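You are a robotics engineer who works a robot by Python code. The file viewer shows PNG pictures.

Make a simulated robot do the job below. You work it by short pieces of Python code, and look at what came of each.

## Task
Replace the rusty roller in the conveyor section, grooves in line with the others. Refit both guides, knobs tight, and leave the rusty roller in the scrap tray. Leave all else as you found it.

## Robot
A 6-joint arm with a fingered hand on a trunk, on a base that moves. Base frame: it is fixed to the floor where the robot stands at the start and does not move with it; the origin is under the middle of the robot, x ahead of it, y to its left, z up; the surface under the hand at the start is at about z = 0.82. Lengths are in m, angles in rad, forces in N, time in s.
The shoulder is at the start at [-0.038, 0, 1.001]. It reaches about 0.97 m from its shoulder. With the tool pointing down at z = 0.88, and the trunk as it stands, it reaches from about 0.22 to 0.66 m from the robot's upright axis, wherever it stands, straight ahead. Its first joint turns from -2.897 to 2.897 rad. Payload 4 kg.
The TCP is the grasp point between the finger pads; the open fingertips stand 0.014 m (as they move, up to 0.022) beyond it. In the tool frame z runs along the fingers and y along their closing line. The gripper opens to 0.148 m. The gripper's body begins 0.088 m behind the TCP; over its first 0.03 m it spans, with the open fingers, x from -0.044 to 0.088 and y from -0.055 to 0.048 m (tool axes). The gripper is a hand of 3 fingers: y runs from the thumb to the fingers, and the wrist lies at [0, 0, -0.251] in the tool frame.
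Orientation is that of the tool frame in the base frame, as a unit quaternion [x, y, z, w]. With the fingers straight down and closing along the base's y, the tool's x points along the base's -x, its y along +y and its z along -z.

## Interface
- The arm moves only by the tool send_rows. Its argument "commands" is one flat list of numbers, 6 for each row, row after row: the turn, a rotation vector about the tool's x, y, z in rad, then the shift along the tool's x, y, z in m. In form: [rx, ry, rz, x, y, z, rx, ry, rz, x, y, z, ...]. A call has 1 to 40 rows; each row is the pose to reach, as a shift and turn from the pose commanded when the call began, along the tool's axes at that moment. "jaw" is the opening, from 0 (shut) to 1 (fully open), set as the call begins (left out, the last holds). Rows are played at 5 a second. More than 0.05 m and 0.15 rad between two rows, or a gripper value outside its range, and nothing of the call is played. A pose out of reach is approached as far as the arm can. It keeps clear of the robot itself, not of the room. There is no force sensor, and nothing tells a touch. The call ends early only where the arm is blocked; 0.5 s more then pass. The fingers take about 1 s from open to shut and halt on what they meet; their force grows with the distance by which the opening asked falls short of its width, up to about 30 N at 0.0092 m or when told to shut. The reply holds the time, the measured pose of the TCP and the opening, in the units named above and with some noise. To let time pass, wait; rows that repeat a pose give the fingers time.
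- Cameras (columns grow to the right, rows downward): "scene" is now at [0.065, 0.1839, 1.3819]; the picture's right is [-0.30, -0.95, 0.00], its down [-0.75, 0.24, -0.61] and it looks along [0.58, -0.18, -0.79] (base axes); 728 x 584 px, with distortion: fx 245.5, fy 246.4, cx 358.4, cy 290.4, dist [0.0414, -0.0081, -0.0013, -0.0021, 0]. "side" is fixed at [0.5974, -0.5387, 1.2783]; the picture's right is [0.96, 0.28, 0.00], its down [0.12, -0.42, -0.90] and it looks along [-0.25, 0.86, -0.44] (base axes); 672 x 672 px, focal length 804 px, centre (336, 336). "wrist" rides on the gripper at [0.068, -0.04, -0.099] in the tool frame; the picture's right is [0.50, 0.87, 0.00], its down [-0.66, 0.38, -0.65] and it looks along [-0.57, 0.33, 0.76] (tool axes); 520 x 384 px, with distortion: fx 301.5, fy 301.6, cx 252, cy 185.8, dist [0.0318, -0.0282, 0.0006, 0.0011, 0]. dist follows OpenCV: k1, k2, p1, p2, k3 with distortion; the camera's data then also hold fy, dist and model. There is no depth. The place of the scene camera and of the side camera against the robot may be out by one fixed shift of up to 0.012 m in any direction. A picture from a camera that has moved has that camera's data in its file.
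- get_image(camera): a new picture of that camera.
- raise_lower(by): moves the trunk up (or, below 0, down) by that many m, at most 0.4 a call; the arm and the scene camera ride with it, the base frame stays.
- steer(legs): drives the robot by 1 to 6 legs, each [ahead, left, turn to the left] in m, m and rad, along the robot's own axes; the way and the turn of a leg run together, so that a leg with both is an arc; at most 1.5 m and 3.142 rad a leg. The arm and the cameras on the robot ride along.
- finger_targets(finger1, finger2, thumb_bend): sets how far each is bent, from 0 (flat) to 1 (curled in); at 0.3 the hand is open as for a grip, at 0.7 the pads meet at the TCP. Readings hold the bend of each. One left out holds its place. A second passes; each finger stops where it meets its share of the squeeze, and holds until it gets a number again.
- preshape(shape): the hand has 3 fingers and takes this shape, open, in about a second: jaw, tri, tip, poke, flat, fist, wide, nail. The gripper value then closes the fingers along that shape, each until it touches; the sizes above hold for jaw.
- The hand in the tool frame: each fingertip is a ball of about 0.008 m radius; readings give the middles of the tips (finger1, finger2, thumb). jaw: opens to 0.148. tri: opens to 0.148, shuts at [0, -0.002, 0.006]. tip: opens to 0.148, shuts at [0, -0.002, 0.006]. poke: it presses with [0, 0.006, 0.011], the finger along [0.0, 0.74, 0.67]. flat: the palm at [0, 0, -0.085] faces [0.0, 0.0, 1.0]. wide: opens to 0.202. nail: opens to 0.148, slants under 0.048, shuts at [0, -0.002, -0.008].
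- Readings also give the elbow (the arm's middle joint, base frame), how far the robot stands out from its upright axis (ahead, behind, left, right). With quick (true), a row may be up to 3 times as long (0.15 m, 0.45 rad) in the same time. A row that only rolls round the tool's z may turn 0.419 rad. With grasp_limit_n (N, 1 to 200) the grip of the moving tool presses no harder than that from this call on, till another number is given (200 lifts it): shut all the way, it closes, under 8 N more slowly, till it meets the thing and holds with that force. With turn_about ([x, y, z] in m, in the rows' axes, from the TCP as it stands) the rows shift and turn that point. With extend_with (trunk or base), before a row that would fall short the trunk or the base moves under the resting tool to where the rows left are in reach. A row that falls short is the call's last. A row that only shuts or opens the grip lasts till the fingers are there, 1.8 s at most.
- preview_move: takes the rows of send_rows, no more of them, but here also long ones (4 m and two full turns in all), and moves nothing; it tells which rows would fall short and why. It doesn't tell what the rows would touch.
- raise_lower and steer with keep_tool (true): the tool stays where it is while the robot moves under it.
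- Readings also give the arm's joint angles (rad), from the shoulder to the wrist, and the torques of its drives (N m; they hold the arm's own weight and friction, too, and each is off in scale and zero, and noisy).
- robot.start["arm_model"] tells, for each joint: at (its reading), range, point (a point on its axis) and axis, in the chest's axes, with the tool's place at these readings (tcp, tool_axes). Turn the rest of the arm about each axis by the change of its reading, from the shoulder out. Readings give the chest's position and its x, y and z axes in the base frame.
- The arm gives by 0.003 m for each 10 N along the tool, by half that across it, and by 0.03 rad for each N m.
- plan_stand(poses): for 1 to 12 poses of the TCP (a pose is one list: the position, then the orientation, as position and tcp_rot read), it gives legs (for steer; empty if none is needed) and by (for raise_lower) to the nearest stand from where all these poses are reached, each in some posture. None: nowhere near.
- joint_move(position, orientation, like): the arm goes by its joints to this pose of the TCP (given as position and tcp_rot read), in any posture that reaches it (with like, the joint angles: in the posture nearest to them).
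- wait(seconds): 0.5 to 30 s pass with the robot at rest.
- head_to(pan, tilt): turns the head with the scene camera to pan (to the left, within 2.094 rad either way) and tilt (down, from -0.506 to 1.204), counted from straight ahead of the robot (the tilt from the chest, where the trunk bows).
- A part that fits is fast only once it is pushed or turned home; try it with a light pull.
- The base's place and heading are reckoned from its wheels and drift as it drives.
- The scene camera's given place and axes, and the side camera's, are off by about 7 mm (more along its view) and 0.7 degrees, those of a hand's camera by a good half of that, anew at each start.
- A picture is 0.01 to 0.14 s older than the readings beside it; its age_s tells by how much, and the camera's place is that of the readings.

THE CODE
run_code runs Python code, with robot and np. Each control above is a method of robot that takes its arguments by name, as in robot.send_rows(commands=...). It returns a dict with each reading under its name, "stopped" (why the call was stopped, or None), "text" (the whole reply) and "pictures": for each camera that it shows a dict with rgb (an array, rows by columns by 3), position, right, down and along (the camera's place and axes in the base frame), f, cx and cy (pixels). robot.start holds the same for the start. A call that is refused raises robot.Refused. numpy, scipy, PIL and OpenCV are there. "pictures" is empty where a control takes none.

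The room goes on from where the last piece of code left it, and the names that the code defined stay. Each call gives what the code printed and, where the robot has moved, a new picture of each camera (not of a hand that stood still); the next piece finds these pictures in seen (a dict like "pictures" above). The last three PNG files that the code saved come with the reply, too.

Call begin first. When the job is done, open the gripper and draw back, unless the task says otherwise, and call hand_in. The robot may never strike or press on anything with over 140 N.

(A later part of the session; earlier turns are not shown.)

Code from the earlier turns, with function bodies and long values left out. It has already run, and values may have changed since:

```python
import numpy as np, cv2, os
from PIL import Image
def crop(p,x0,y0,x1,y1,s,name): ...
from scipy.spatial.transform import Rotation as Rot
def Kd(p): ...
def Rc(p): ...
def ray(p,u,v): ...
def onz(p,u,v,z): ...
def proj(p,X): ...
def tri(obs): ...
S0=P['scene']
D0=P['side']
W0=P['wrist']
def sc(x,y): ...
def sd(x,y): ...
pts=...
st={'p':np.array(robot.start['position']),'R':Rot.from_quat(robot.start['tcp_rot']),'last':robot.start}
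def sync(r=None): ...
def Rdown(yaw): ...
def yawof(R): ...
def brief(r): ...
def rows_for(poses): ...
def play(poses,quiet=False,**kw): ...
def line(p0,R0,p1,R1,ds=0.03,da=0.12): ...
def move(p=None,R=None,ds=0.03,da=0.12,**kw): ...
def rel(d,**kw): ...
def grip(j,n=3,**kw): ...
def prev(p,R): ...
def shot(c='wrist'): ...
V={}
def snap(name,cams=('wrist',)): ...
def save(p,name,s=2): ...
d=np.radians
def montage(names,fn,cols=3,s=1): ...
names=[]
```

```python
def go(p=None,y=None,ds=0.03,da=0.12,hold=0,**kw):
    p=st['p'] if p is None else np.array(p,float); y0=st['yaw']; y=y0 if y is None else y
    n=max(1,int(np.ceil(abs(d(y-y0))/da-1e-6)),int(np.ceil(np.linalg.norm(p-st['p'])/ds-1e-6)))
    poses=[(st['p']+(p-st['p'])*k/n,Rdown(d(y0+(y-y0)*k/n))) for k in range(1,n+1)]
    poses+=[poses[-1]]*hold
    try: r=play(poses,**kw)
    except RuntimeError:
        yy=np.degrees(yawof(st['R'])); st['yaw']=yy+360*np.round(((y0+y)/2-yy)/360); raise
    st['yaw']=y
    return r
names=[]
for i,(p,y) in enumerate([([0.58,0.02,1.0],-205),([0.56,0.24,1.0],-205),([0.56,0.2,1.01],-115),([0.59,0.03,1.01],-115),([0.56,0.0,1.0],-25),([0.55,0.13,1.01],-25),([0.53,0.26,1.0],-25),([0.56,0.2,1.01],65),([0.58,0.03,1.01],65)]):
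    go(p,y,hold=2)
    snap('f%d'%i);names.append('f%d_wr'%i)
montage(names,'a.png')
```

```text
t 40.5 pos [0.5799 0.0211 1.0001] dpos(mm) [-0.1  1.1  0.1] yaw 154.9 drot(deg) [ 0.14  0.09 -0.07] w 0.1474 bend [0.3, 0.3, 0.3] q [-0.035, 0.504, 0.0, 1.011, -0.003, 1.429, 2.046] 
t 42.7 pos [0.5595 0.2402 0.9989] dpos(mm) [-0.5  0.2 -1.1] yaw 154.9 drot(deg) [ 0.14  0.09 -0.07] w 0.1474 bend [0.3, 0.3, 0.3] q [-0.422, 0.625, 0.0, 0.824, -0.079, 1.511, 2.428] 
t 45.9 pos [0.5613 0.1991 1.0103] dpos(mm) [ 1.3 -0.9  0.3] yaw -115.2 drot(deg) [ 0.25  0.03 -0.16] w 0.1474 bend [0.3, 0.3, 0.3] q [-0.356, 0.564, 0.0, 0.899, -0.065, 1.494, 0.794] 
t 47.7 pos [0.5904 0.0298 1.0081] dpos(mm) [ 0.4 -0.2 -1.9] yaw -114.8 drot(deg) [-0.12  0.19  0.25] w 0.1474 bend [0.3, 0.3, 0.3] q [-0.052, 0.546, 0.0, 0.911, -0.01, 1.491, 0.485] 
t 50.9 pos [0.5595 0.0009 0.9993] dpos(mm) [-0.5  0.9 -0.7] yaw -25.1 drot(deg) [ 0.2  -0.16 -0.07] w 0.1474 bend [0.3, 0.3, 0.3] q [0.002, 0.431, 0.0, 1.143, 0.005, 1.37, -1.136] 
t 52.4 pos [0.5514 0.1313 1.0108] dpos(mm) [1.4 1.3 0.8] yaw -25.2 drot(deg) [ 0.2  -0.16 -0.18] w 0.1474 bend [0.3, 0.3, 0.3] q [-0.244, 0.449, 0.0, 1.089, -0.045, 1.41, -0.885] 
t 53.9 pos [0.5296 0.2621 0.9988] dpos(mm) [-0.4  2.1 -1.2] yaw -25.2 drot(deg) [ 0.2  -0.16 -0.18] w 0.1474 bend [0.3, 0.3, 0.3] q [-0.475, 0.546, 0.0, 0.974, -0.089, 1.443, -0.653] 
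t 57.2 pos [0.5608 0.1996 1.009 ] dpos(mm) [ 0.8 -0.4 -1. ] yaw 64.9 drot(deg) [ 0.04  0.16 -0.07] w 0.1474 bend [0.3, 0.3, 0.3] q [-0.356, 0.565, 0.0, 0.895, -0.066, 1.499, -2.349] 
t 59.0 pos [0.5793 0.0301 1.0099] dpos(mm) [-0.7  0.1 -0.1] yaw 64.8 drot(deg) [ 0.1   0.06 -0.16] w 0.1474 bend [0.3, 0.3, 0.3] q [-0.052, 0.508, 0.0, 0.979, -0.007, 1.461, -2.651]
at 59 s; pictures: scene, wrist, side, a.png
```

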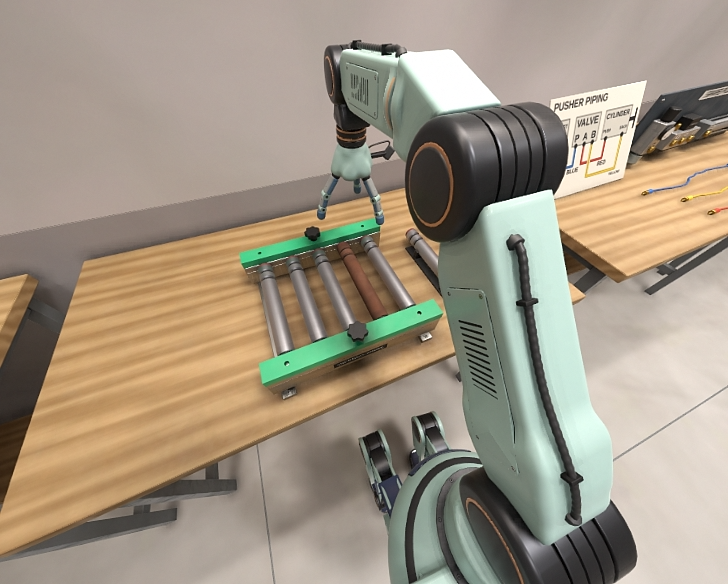

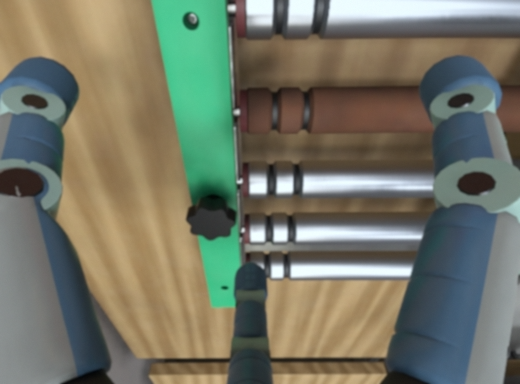

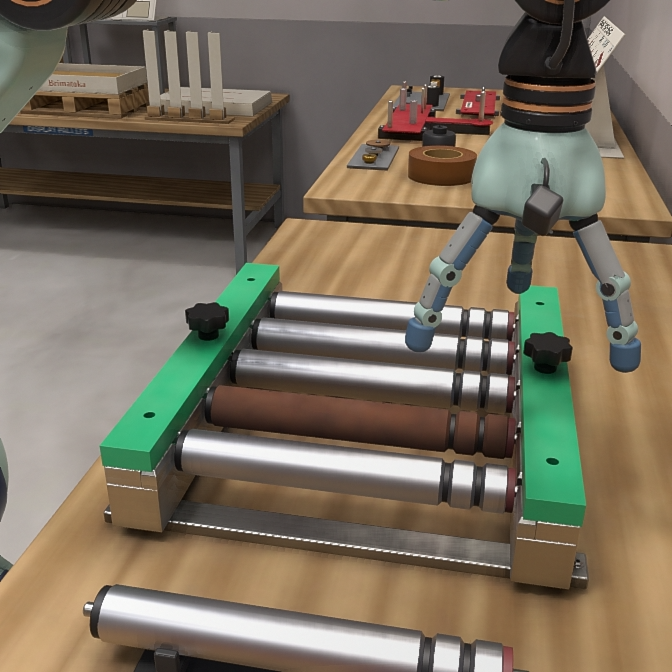

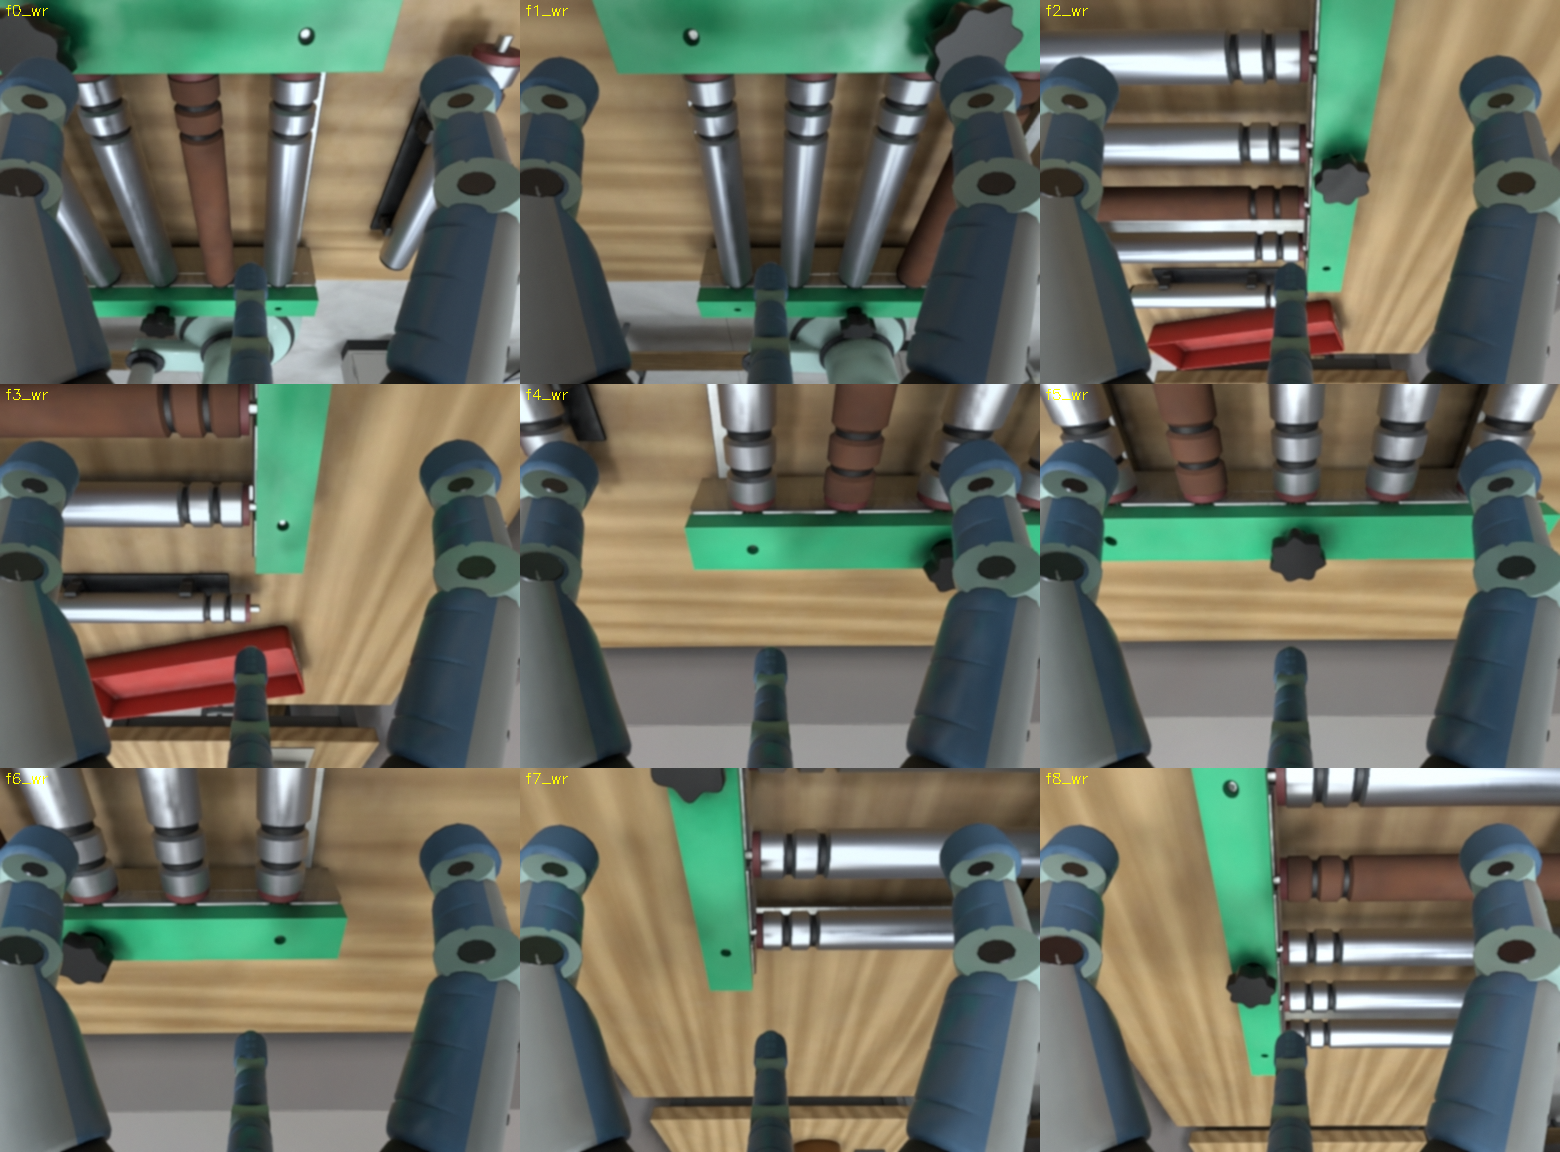

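```python
from scipy.optimize import least_squares
from scipy import ndimage as ndi
def greenness(im):
    im=np.asarray(im).astype(float); return im[...,1]-im[...,0]
def find_hole(p,uv,win=14):
    g=greenness(p['rgb']);H,W=g.shape
    u,v=int(round(uv[0])),int(round(uv[1]))
    if u<8 or v<8 or u>W-9 or v>H-9: return None
    x0,y0=max(0,u-win*2),max(0,v-win*2)
    sub=g[y0:v+win*2+1,x0:u+win*2+1]
    lev=np.percentile(sub,85)
    if lev<50: return None
    m=sub>lev*0.6
    holes=ndi.binary_fill_holes(m)&~m
    lab,n=ndi.label(holes)
    best=None
    for i in range(1,n+1):
        ys,xs=np.nonzero(lab==i)
        if len(xs)<6 or len(xs)>500: continue
        mm=ndi.binary_dilation(lab==i,iterations=1)
        ring=ndi.binary_dilation(lab==i,iterations=4)&~ndi.binary_dilation(lab==i,iterations=2)
        l=np.median(sub[ring])
        w=np.clip((l*0.85-sub)/(l*0.5),0,1)*mm
        yy,xx=np.indices(sub.shape)
        c=np.array([(w*xx).sum()/w.sum()+x0,(w*yy).sum()/w.sum()+y0])
        dd=np.linalg.norm(c-uv)
        if dd<win*1.3 and (best is None or dd<best[0]): best=(dd,c,w.sum())
    return None if best is None else best[1]
H0={'nR':[0.2962,-0.0325,0.927],'nL':[0.2683,0.2574,0.927],'fR':[0.6171,-0.0039,0.927],'fL':[0.5888,0.287,0.927]}
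V['s0_wr']=W0
obs=[]
for n,p in V.items():
    for k,X in H0.items():
        if (np.array(X)-p['position'])@p['along']<0.03: continue
        uv=proj(p,X)[0]
        c=find_hole(p,uv)
        if c is not None: obs.append((n,k,c)); print(n,k,c,c-uv)
def corr(p,x):
    R=Rc(p); q=dict(p)
    q['position']=np.array(p['position'])+R@x[:3]
    R2=R@Rot.from_rotvec(x[3:6]).as_matrix()
    q['right'],q['down'],q['along']=R2.T
    return q
keys=list(H0)
def res(x):
    out=[]
    for n,k,c in obs:
        i=keys.index(k)
        out+=list(proj(corr(V[n],x[:6]),x[6+3*i:9+3*i])[0]-c)
    out+=list(x[:3]/0.004*0.5)+list(x[3:6]/0.007*0.5)
    return np.array(out)
x0=np.r_[np.zeros(6),np.array([H0[k] for k in keys]).ravel()]
s=least_squares(res,x0,loss='soft_l1')
print(s.x[:6]); Hh=dict(zip(keys,s.x[6:].reshape(-1,3))); print(Hh)
rr=res(s.x)[:-6].reshape(-1,2)
for o,e in zip(obs,rr): print(o[0],o[1],np.round(e,2))
J=s.jac; print('sd',np.sqrt(np.diag(np.linalg.inv(J.T@J)))*rr.std())
XW=s.x[:6]
```

```text
c0_wr nL [283.5886  75.794 ] [-1.6945 -5.714 ]
c1_wr nL [260.8834 155.1727] [ 1.1248 -4.6362]
c3_wr nR [238.1561 110.211 ] [-10.1611 -12.1334]
c4_wr nR [245.8335 149.8347] [-6.6761 -0.8951]
c6_wr nL [192.3845 157.0642] [ 0.9198 -5.4199]
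c7_wr nR [293.0525 157.1659] [ 0.7999 -2.8894]
c8_wr nR [421.8656 136.7606] [-9.6483 -0.9147]
f0_wr fR [306.103   35.8018] [2.7401 1.9749]
f1_wr fL [170.978   36.4044] [ 0.8025 -3.0888]
f2_wr fR [286.0932 268.0781] [-2.5422 -9.7216]
f3_wr fR [282.3349 140.807 ] [-3.9673  0.9607]
f4_wr fR [232.1774 164.9055] [-8.4136 -8.5011]
f6_wr fL [279.5506 171.4807] [-2.8503 -5.9915]
f7_wr fL [205.4949 184.2467] [-2.3772 -6.4907]
f8_wr fR [190.7806  20.2431] [-0.5463 -6.2136]
s0_wr fL [232.1075 260.582 ] [-0.5649 -9.1858]
[ 0.0024 -0.0059 -0.0051 -0.0074 -0.0035 -0.0006]
{'nR': array([ 0.2919, -0.0385,  0.9088]), 'nL': array([0.2654, 0.2594, 0.9091]), 'fR': array([ 0.6185, -0.0096,  0.9095]), 'fL': array([0.592, 0.289, 0.91 ])}
c0_wr nL [-0.23 -0.12]
c1_wr nL [-0.32 -0.31]
c3_wr nR [-0.03  0.66]
c4_wr nR [-0.72 -0.42]
c6_wr nL [-0.57  0.28]
c7_wr nR [ 0.76 -0.06]
c8_wr nR [-0.39  0.02]
f0_wr fR [-0.54 -0.3 ]
f1_wr fL [0.38 0.12]
f2_wr fR [-0.13  0.48]
f3_wr fR [-0.03 -0.38]
f4_wr fR [-0.06  1.08]
f6_wr fL [0.54 1.1 ]
f7_wr fL [ 0.04 -0.58]
f8_wr fR [ 0.76 -0.66]
s0_wr fL [ 0.79 -0.2 ]
sd [0.0009 0.0035 0.004  0.0034 0.0036 0.0033 0.0003 0.0003 0.0054 0.0003
 0.0003 0.0054 0.0003 0.0003 0.0054 0.0003 0.0004 0.0054]
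at 59 s; pictures: none, as the robot has not moved
```

```python
def Rtilt(yaw,t):
    # tilt>0 makes the wrist camera look more straight down
    return Rdown(d(yaw))*Rot.from_rotvec(np.array([0.5,0.866,0])*d(t))
print(Rtilt(-25,30).apply([-0.57,0.33,0.76]))
go([0.45,0.1,1.04],-25,quiet=True)
for p,y,t in [([0.31,0.24,1.03],-25,30),([0.33,0.0,1.03],-25,30),([0.33,0.0,1.04],65,30),([0.31,0.22,1.04],65,30),([0.31,0.22,1.04],-115,30),([0.33,0.0,1.04],-115,30),([0.5,0.0,1.02],-25,-20),([0.47,0.26,1.02],-25,-20)]:
    print(p,y,t,prev(p,Rtilt(y,t)))
```

```text
[ 0.1896  0.0174 -0.9875]
[0.31, 0.24, 1.03] -25 30 every row is in reach
fingertips at the last pose, as now bent (base frame): [[0.266, 0.308, 1.045], [0.378, 0.246, 0.984], [0.278, 0.166, 1.045]]
[0.33, 0.0, 1.03] -25 30 every row is in reach
fingertips at the last pose, as now bent (base frame): [[0.285, 0.068, 1.045], [0.398, 0.006, 0.984], [0.298, -0.074, 1.045]]
[0.33, 0.0, 1.04] 65 30 every row is in reach
fingertips at the last pose, as now bent (base frame): [[0.263, -0.044, 1.055], [0.324, 0.068, 0.994], [0.404, -0.032, 1.055]]
[0.31, 0.22, 1.04] 65 30 every row is in reach
fingertips at the last pose, as now bent (base frame): [[0.243, 0.176, 1.055], [0.304, 0.288, 0.994], [0.384, 0.188, 1.055]]
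[0.31, 0.22, 1.04] -115 30 every row is in reach
fingertips at the last pose, as now bent (base frame): [[0.377, 0.265, 1.055], [0.316, 0.153, 0.994], [0.236, 0.253, 1.055]]
[0.33, 0.0, 1.04] -115 30 every row is in reach
fingertips at the last pose, as now bent (base frame): [[0.397, 0.045, 1.055], [0.336, -0.067, 0.994], [0.256, 0.033, 1.055]]
[0.5, 0.0, 1.02] -25 -20 every row is in reach
fingertips at the last pose, as now bent (base frame): [[0.457, 0.068, 1.0], [0.579, 0.007, 1.042], [0.47, -0.074, 1.0]]
[0.47, 0.26, 1.02] -25 -20 every row is in reach
fingertips at the last pose, as now bent (base frame): [[0.427, 0.328, 1.0], [0.549, 0.267, 1.042], [0.44, 0.186, 1.0]]
at 62 s; pictures: scene, wrist, side
```

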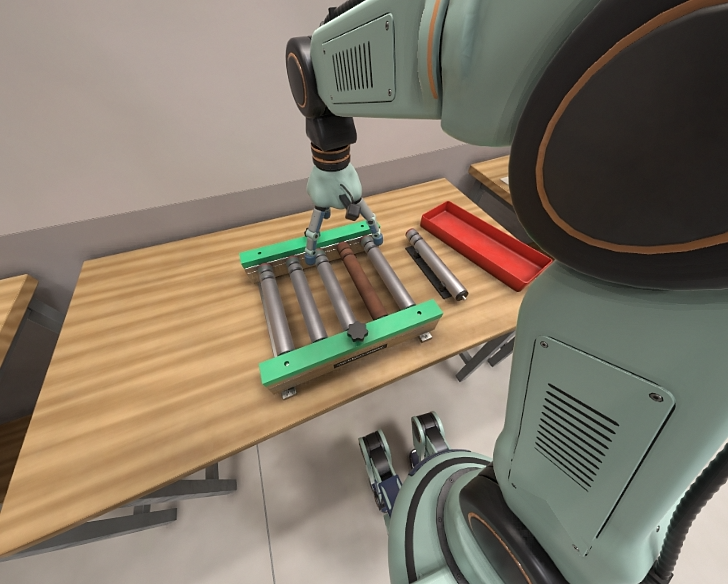

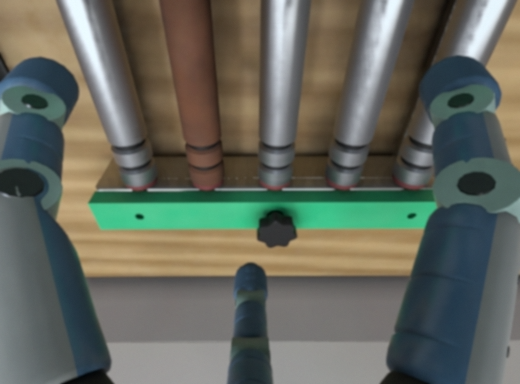

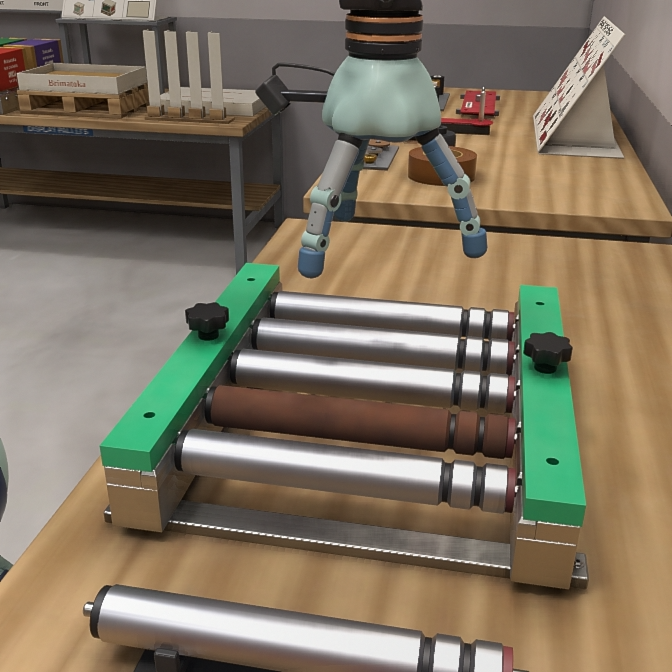

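```python
names=[]
for i,(p,y,t) in enumerate([([0.30,0.24,1.02],-25,35),([0.32,0.0,1.02],-25,35),([0.32,0.0,1.03],65,35),([0.31,0.22,1.03],65,35),([0.31,0.22,1.03],-25,35),([0.31,0.22,1.03],-115,35),([0.33,0.0,1.03],-115,35),([0.5,0.0,1.0],-25,-25),([0.47,0.26,1.0],-25,-25)]):
    move(p,Rtilt(y,t),quiet=True); play([(st['p'],st['R'])]*2)
    snap('t%d'%i,('wrist','side'));names.append('t%d_wr'%i)
move([0.45,0.1,1.02],Rdown(d(-25)));st['yaw']=-25
montage(names,'a.png')
```

```text
t 64.6 pos [0.3007 0.2406 1.0204] dpos(mm) [0.7 0.6 0.4] yaw -20.1 drot(deg) [-0.09  0.19  0.19] w 0.1474 bend [0.3, 0.3, 0.3] q [-0.536, 0.312, 0.0, 1.457, 0.162, 1.758, -0.599] 
t 67.4 pos [ 0.3188 -0.0009  1.0195] dpos(mm) [-1.2 -0.9 -0.5] yaw -20.0 drot(deg) [-0.08  0.09  0.31] w 0.1474 bend [0.3, 0.3, 0.3] q [-0.03, 0.175, 0.0, 1.634, -0.042, 1.747, -1.101] 
t 71.2 pos [0.3196 0.0012 1.0311] dpos(mm) [-0.4  1.2  1.1] yaw 69.7 drot(deg) [-0.17  0.18 -0.08] w 0.1474 bend [0.3, 0.3, 0.3] q [-0.456, -0.134, 0.0, 2.042, -0.665, 1.37, -2.002] 
t 73.8 pos [0.3092 0.2206 1.0305] dpos(mm) [-0.8  0.6  0.5] yaw 69.7 drot(deg) [-0.05 -0.01 -0.02] w 0.1474 bend [0.3, 0.3, 0.3] q [-0.911, 0.22, 0.0, 1.639, -0.543, 1.658, -1.676] 
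t 77.5 pos [0.3093 0.2206 1.0305] dpos(mm) [-0.7  0.6  0.5] yaw -20.4 drot(deg) [-0.35 -0.04 -0.08] w 0.1474 bend [0.3, 0.3, 0.3] q [-0.494, 0.298, 0.0, 1.44, 0.147, 1.792, -0.628] 
t 81.2 pos [0.3082 0.2197 1.0305] dpos(mm) [-1.8 -0.3  0.5] yaw -110.2 drot(deg) [0.01 0.22 0.15] w 0.1474 bend [0.3, 0.3, 0.3] q [-0.243, -0.159, 0.0, 2.056, 0.653, 1.063, 0.34] 
t 83.7 pos [0.3289 0.0009 1.03  ] dpos(mm) [-1.1  0.9  0. ] yaw -110.1 drot(deg) [0.08 0.36 0.26] w 0.1474 bend [0.3, 0.3, 0.3] q [0.408, -0.054, 0.0, 1.941, 0.607, 1.443, -0.176] 
t 87.9 pos [0.5006 0.0005 0.9993] dpos(mm) [ 0.6  0.5 -0.7] yaw -22.5 drot(deg) [0.1  0.14 0.2 ] w 0.1474 bend [0.3, 0.3, 0.3] q [0.024, 0.002, 0.0, 1.874, 0.089, 0.639, -1.22] 
t 90.6 pos [0.4702 0.2617 0.9991] dpos(mm) [ 0.2  1.7 -0.9] yaw -22.6 drot(deg) [0.02 0.15 0.04] w 0.1474 bend [0.3, 0.3, 0.3] q [-0.621, 0.141, 0.0, 1.728, -0.463, 0.773, -0.265] 
t 92.3 pos [0.4498 0.1001 1.0183] dpos(mm) [-0.2  0.1 -1.7] yaw -25.0 drot(deg) [0.19 0.31 0.04] w 0.1474 bend [0.3, 0.3, 0.3] q [-0.229, 0.14, 0.0, 1.559, -0.042, 1.255, -0.895]
at 92 s; pictures: scene, wrist, side, a.png
```

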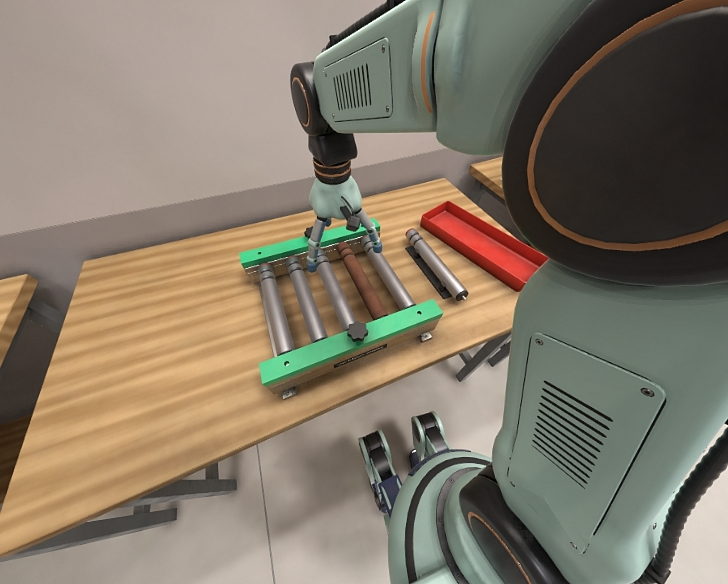

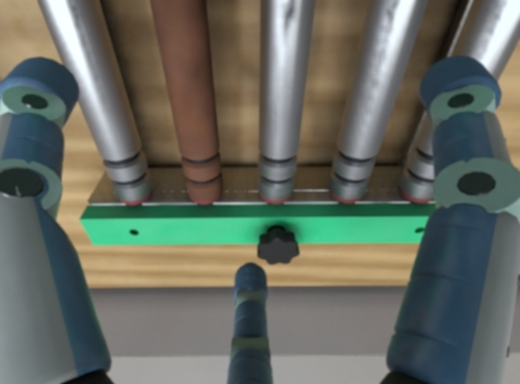

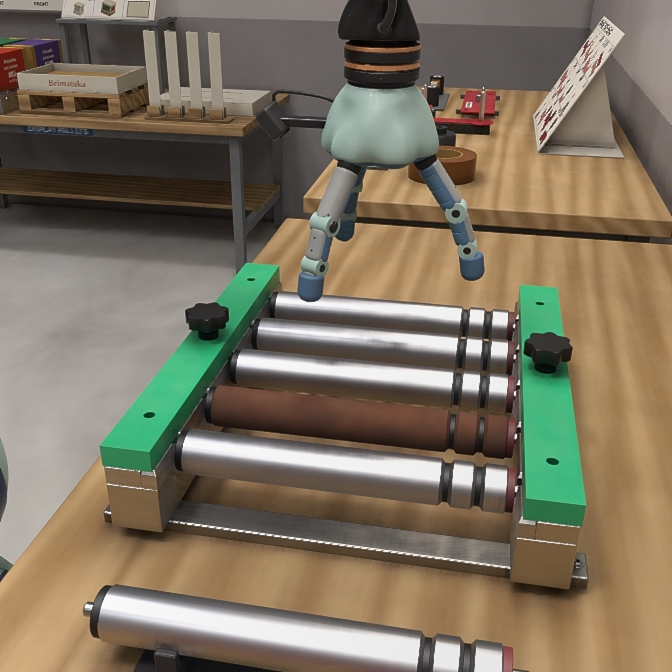

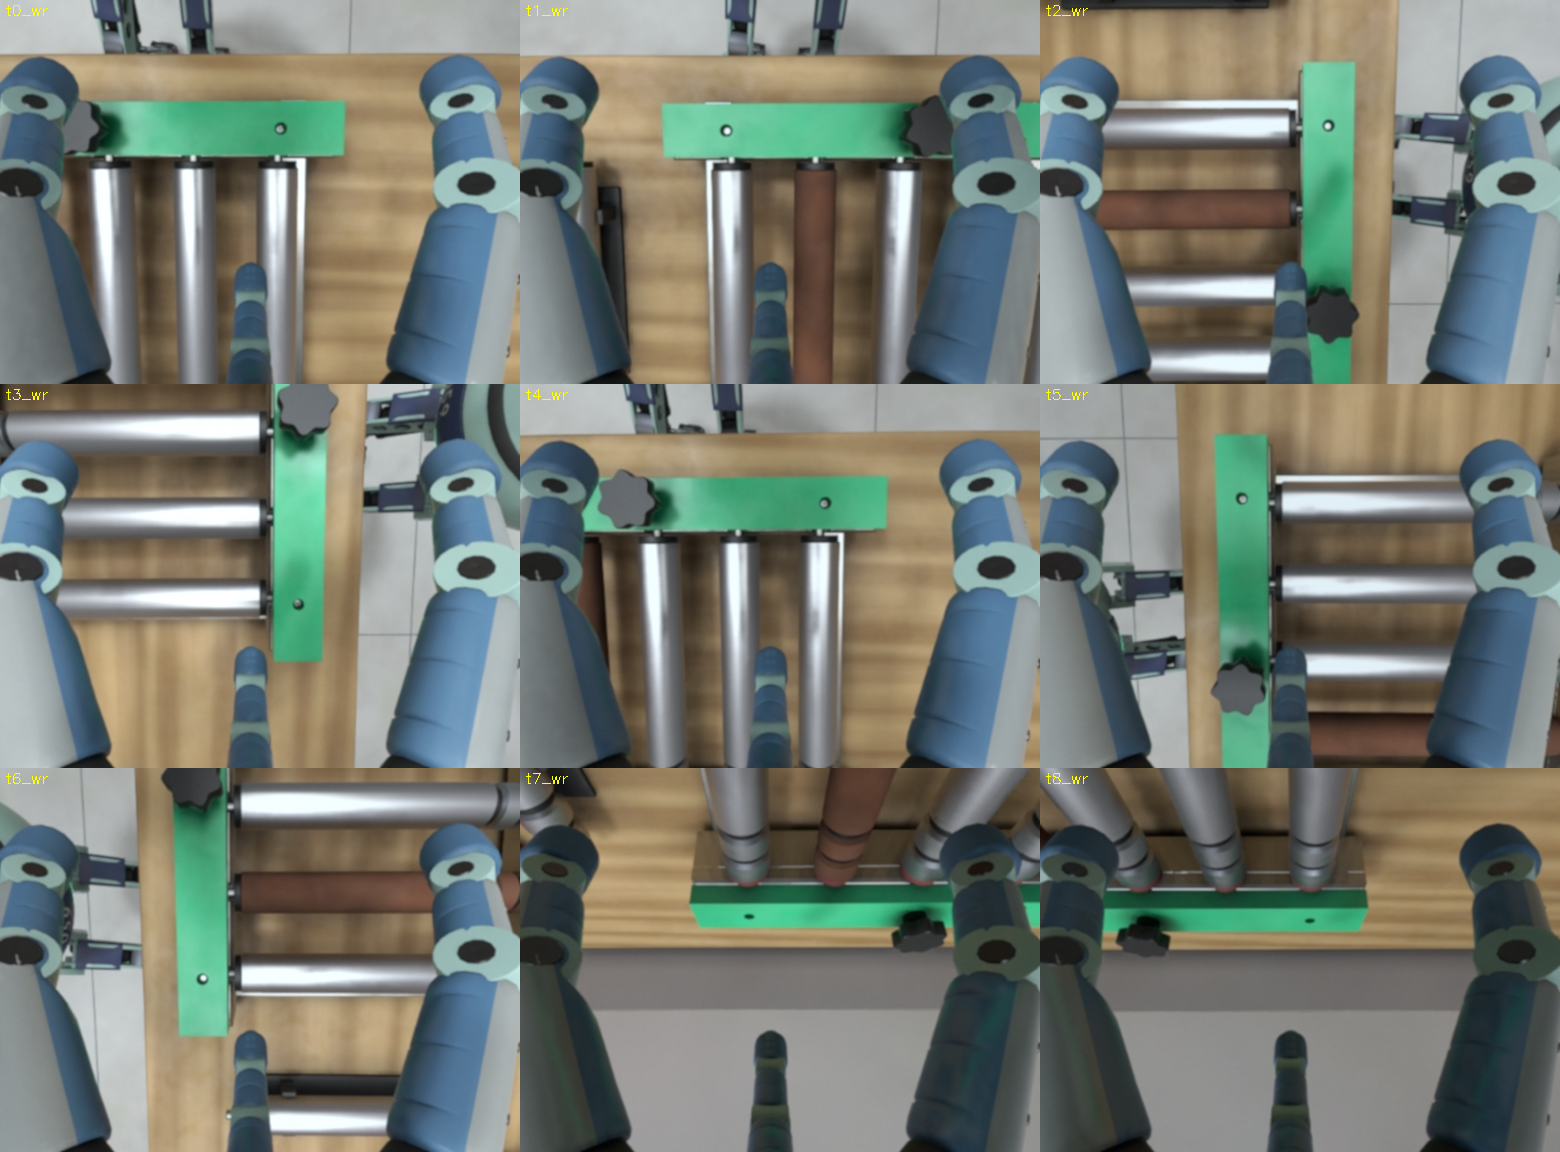

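```python
obs=[]
for n,p in V.items():
    if not n.endswith('wr'): continue
    for k,X in Hh.items():
        if (np.array(X)-p['position'])@p['along']<0.03: continue
        uv=proj(corr(p,XW),X)[0]
        c=find_hole(p,uv)
        if c is not None: obs.append((n,k,c))
x0=np.r_[XW,np.array([Hh[k] for k in keys]).ravel()]
s=least_squares(res,x0,loss='soft_l1')
print(s.x[:6]); Hh=dict(zip(keys,s.x[6:].reshape(-1,3))); print(Hh)
rr=res(s.x)[:-6].reshape(-1,2)
for o,e in zip(obs,rr): print(o[0],o[1],np.round(e,2))
J=s.jac; print('sd',np.sqrt(np.diag(np.linalg.inv(J.T@J)))*rr.std())
XW=s.x[:6]
TIPS=np.array([[0.0707, 0.0408, 0.0057], [-0.0706, 0.0404, 0.0059], [0.0001, -0.0821, 0.0055]])
ims=[]
for i in [0,1,2,4,6,7]:
    p=V['t%d_si'%i]; im=p['rgb'].astype(np.uint8).copy()
    X=p['tcp'][0]+Rot.from_quat(p['tcp'][1]).apply(TIPS)
    for uv in proj(p,X): cv2.circle(im,tuple(int(round(a)) for a in uv),2,(255,0,0),-1)
    for uv in proj(p,list(Hh.values())): cv2.circle(im,tuple(int(round(a)) for a in uv),2,(255,0,0),-1)
    ims.append(im[100:500])
Image.fromarray(np.vstack([np.hstack(ims[i:i+2]) for i in (0,2,4)])).save('a.png')
```

```text
[ 0.0017 -0.0038 -0.0072 -0.0063 -0.001   0.0021]
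{'nR': array([ 0.2921, -0.0387,  0.9118]), 'nL': array([0.2654, 0.2593, 0.912 ]), 'fR': array([ 0.6185, -0.0096,  0.9125]), 'fL': array([0.592 , 0.2892, 0.9123])}
c0_wr nL [-0.26 -0.2 ]
c1_wr nL [-0.29 -0.38]
c3_wr nR [-0.18  0.94]
c4_wr nR [-0.57 -0.1 ]
c6_wr nL [-0.39  0.44]
c7_wr nR [ 1.07 -0.17]
c8_wr nR [-0.36 -0.39]
f0_wr fR [-0.45 -0.26]
f1_wr fL [ 0.41 -0.02]
f2_wr fR [-0.02  0.65]
f3_wr fR [ 0.02 -0.27]
f4_wr fR [0.01 1.3 ]
f6_wr fL [0.79 0.59]
f7_wr fL [ 0.2  -0.69]
f8_wr fR [ 0.75 -0.48]
s0_wr fL [ 1.01 -0.41]
t0_wr nL [-0.2  -0.27]
t1_wr nR [-0.76 -0.69]
t2_wr nR [0.32 2.04]
t3_wr nL [-0.47 -0.04]
t4_wr nL [0.39 0.6 ]
t5_wr nL [-0.43 -0.08]
t6_wr nR [ 0.26 -0.33]
t7_wr fR [-0.05 -0.32]
t8_wr fL [-0.12  0.56]
sd [0.0009 0.001  0.0008 0.0037 0.0033 0.0032 0.0003 0.0003 0.0007 0.0003
 0.0003 0.0007 0.0003 0.0003 0.0006 0.0003 0.0003 0.0006]
at 92 s; pictures: a.png
```

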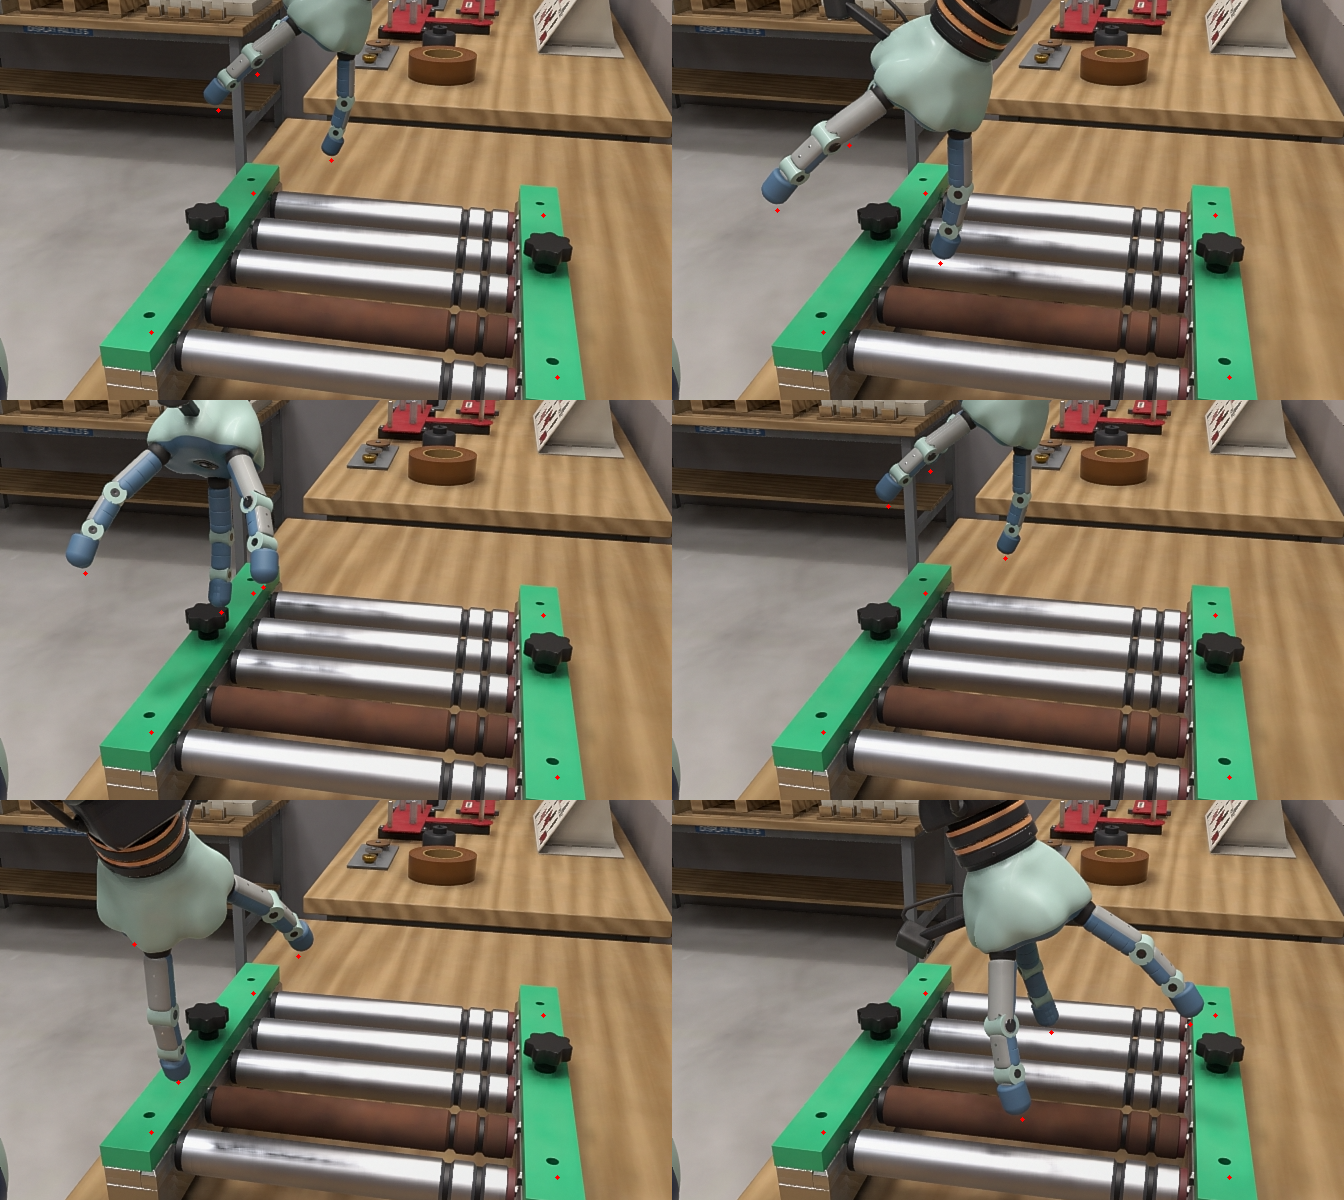

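```python
C=np.mean(list(Hh.values()),axis=0); ZG=C[2]
uu=(Hh['fR']+Hh['fL']-Hh['nR']-Hh['nL'])/2; vv=(Hh['nL']+Hh['fL']-Hh['nR']-Hh['fR'])/2
TH=(np.arctan2(uu[1],uu[0])+np.arctan2(-vv[0],vv[1]))/2
U=np.array([np.cos(TH),np.sin(TH),0]);Vv=np.array([-np.sin(TH),np.cos(TH),0]);Z=np.array([0,0,1.])
print(C,np.degrees(TH),np.linalg.norm(uu),np.linalg.norm(vv))
def W(u,v,z): return np.array([C[0],C[1],0])+u*U+v*Vv+z*Z
def L(X): X=np.array(X,float)-np.array([C[0],C[1],0]); return np.array([X@U,X@Vv,X[...,2]]).T
def cw(p): return corr(p,XW)
# side camera
hs={k:find_hole(D0,uv,8) for k,uv in {'nR':(149,415),'nL':(251,279),'fR':(552,461),'fL':(540,303)}.items()}
print(hs)
tipobs=[('t0_si',1,(332,247)),('t1_si',2,(775-672,293)),('t1_si',1,(945-672,349)),('t2_si',0,(81,255)),('t2_si',2,(263,271)),('t7_si',2,(1015-672,402)),('t7_si',1,(1190-672,303)),('t6_si',0,(303,240)),('t4_si',1,(1007-672,246))]
def res2(x):
    q=corr(D0,x); out=[]
    for k in hs: out+=list(proj(q,Hh[k])[0]-hs[k])
    for n,i,uv in tipobs:
        p=V[n];X=p['tcp'][0]+Rot.from_quat(p['tcp'][1]).apply(TIPS[i])
        out+=list((proj(q,X)[0]-uv)*0.25)
    return np.r_[out,x[:3]/0.012*0.5,x[3:]/0.012*0.5]
s=least_squares(res2,np.zeros(6));XD=s.x;print(XD,np.round(res2(XD),2))
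def cd(p): return corr(p,XD)
hc={k:find_hole(S0,uv,6) for k,uv in {'nR':(419,312),'nL':(286,363),'fR':(362,226),'fL':(259,253)}.items()}
print(hc)
hc={k:np.array(v[1:]) for k,v in {'nR':sc(796,531),'nL':sc(266,735),'fR':sc(569,184),'fL':sc(158,292)}.items()}
def res3(x):
    q=corr(S0,x); out=[]
    for k in hc: out+=list(proj(q,Hh[k])[0]-hc[k])
    return np.r_[out,x[:3]/0.012*0.3,x[3:]/0.012*0.3]
s=least_squares(res3,np.zeros(6));XS=s.x;print(XS,np.round(res3(XS),2))
def cs(p): return corr(p,XS)
for k,o in pts.items():
    X,e=tri([(cs(o[0][0]),)+o[0][1:],(cd(o[1][0]),)+o[1][1:]]); print(k,L(X),e)
crop(D0,170,285,250,350,10,'a.png');crop(D0,510,315,590,385,10,'b.png')
```

```text
[0.442  0.1251 0.9121] 5.125687572938011 0.327854708072754 0.2995689604433572
{'nR': array([148.577 , 414.4808]), 'nL': array([250.3614, 279.0271]), 'fR': array([551.9069, 460.7337]), 'fL': array([539.3982, 302.9657])}
[-0.0023  0.0069 -0.0021 -0.0094  0.0062 -0.0072] [ 0.36  0.05  0.13  0.09  0.26  0.01  0.28  0.15 -0.87 -0.33  0.3  -0.52
 -1.72 -0.6   0.55 -0.04 -0.31 -0.23  1.07 -0.18 -0.76  1.28 -1.59  0.01
 -0.99 -0.55 -0.09  0.29 -0.09 -0.39  0.26 -0.3 ]
{'nR': array([418.8516, 312.6828]), 'nL': array([286.4381, 363.1235]), 'fR': None, 'fL': None}
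[ 0.0106  0.0068 -0.0059 -0.0123 -0.0034  0.0004] [ 0.17  0.26  0.04 -0.32 -0.02 -0.09 -0.22  0.23  0.26  0.17 -0.15 -0.31
 -0.09  0.01]
nearholeR [-0.1636 -0.1498  0.9119] [0.0004 0.0004]
nearholeL [-0.1642  0.1498  0.9115] [0.0002 0.0002]
farholeR [ 0.1635 -0.1499  0.9123] [0. 0.]
farholeL [0.164  0.1493 0.9128] [0.0001 0.0001]
nearknob [-0.1646 -0.      0.9401] [0.0008 0.0008]
n_in_R [-0.1426 -0.2     0.9111] [0.0005 0.0005]
n_out_R [-0.1845 -0.1989  0.9109] [0. 0.]
n_in_L [-0.1435  0.199   0.9104] [0.0007 0.0007]
n_out_L [-0.1853  0.1986  0.9114] [0.0007 0.0007]
f_in_R [ 0.1432 -0.1997  0.9117] [0.0002 0.0002]
f_out_R [ 0.1834 -0.2018  0.9131] [0.0011 0.0011]
f_in_L [0.1438 0.1987 0.9117] [0.0002 0.0002]
f_out_L [0.1845 0.1977 0.913 ] [0.0007 0.0007]
spare_near_pin [-0.147  -0.3102  0.8568] [0.002 0.002]
at 92 s; pictures: a.png, b.png
```

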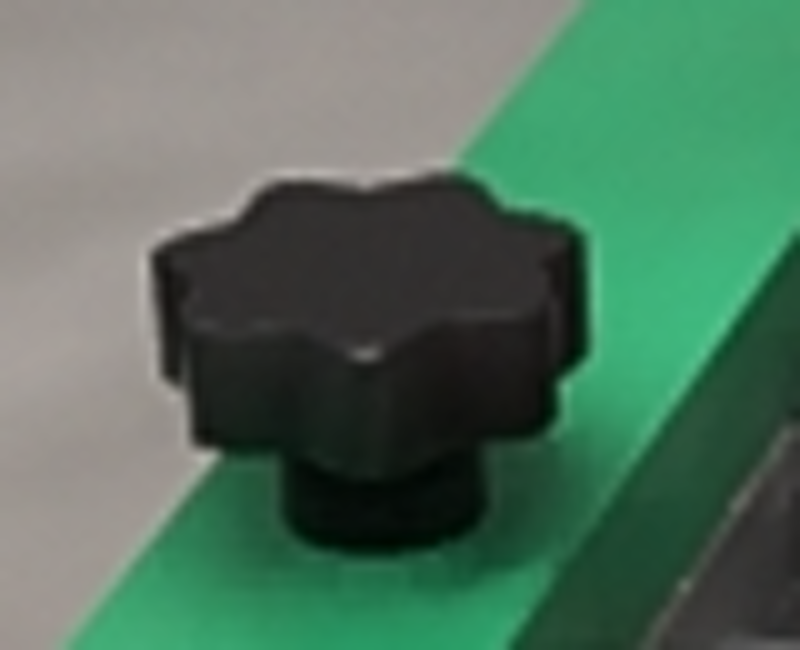

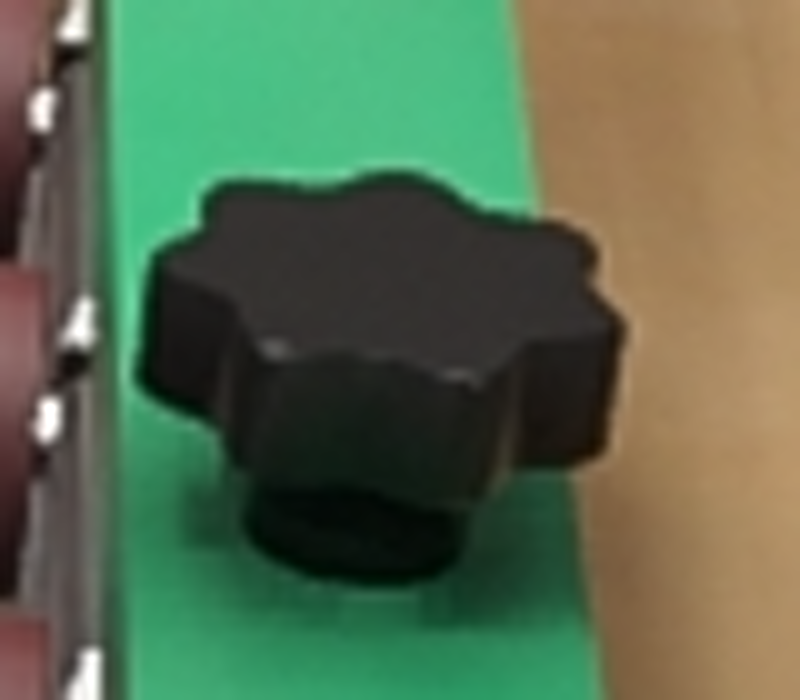

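```python
def meas(): return np.array(st['last']['position'])
def settle(target,tol=0.0005,it=3,mask=(1,1,1)):
    target=np.array(target,float)
    for i in range(it):
        e=(target-meas())*np.array(mask)
        if np.abs(e).max()<tol: break
        play([(st['p']+np.clip(e,-0.003,0.003)*0.8,st['R'])]*2,quiet=True)
    print('settled err mm',np.round((meas()-target)*1000,1),'cmd off',np.round((st['p']-target)*1000,1))
KN=W(-0.1639,0,0);KF=W(0.1639,0,0)
go(KN+Z*0.99,-220,jaw=0.5)
go(KN+Z*0.938,ds=0.015,hold=1)
settle(KN+Z*0.938)
p=snap('k0',('wrist','side'))
crop(V['k0_si'],130,200,290,360,5,'a.png'); save(p,'b.png')
print(st['last']['text'])
```

```text
t 98.5 pos [0.2799 0.1117 0.9897] dpos(mm) [ 1.2  1.3 -0.3] yaw 139.8 drot(deg) [ 0.23  0.28 -0.24] w 0.0732 bend [0.5, 0.5, 0.5] q [-0.394, -0.244, 0.0, 2.142, -0.08, 1.063, 2.7] 
t 99.6 pos [0.279  0.1116 0.9385] dpos(mm) [0.3 1.2 0.5] yaw 139.9 drot(deg) [ 0.12  0.32 -0.13] w 0.0733 bend [0.5, 0.5, 0.5] q [-0.38, -0.173, 0.0, 2.232, -0.087, 0.901, 2.698] 
settled err mm [ 2.8 -0.7 -0.9] cmd off [ 1.  -1.6 -0.4]
time: 101.1
position: [0.2815, 0.1097, 0.9371]
tcp_rot: [0.939, -0.343, -0.003, 0.0]
grip_width: 0.0733
shape: jaw
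bend: [0.5, 0.5, 0.5]
fingertips: [[0.0393, 0.0224, 0.0063], [-0.0396, 0.0219, 0.0063], [0.0009, -0.0453, 0.0065]]
joint angles: [-0.375, -0.173, 0.0, 2.232, -0.086, 0.902, 2.693]
joint torques: [-0.49, -6.54, 0.05, -8.11, 0.01, -0.05, -0.01]
elbow: [0.0112, -0.0119, 1.374]
joints allow a turn about the tool's z of: [0.175, -5.585]
trunk travel left (down, up): [-0.15, 0.167]
robot x, y, heading: [0.0018, -0.0016, -0.002]
stands out: [0.388, 0.316, 0.352, 0.26]
chest position: [-0.0668, 0.0, 1.0064]
chest axes: [[0.9806, 0.0, -0.1961], [0.0, 1.0, 0.0], [0.1961, 0.0, 0.9806]]
head pan, tilt: [-0.305, 0.913]
at 101 s; pictures: scene, wrist, side, a.png, b.png
```

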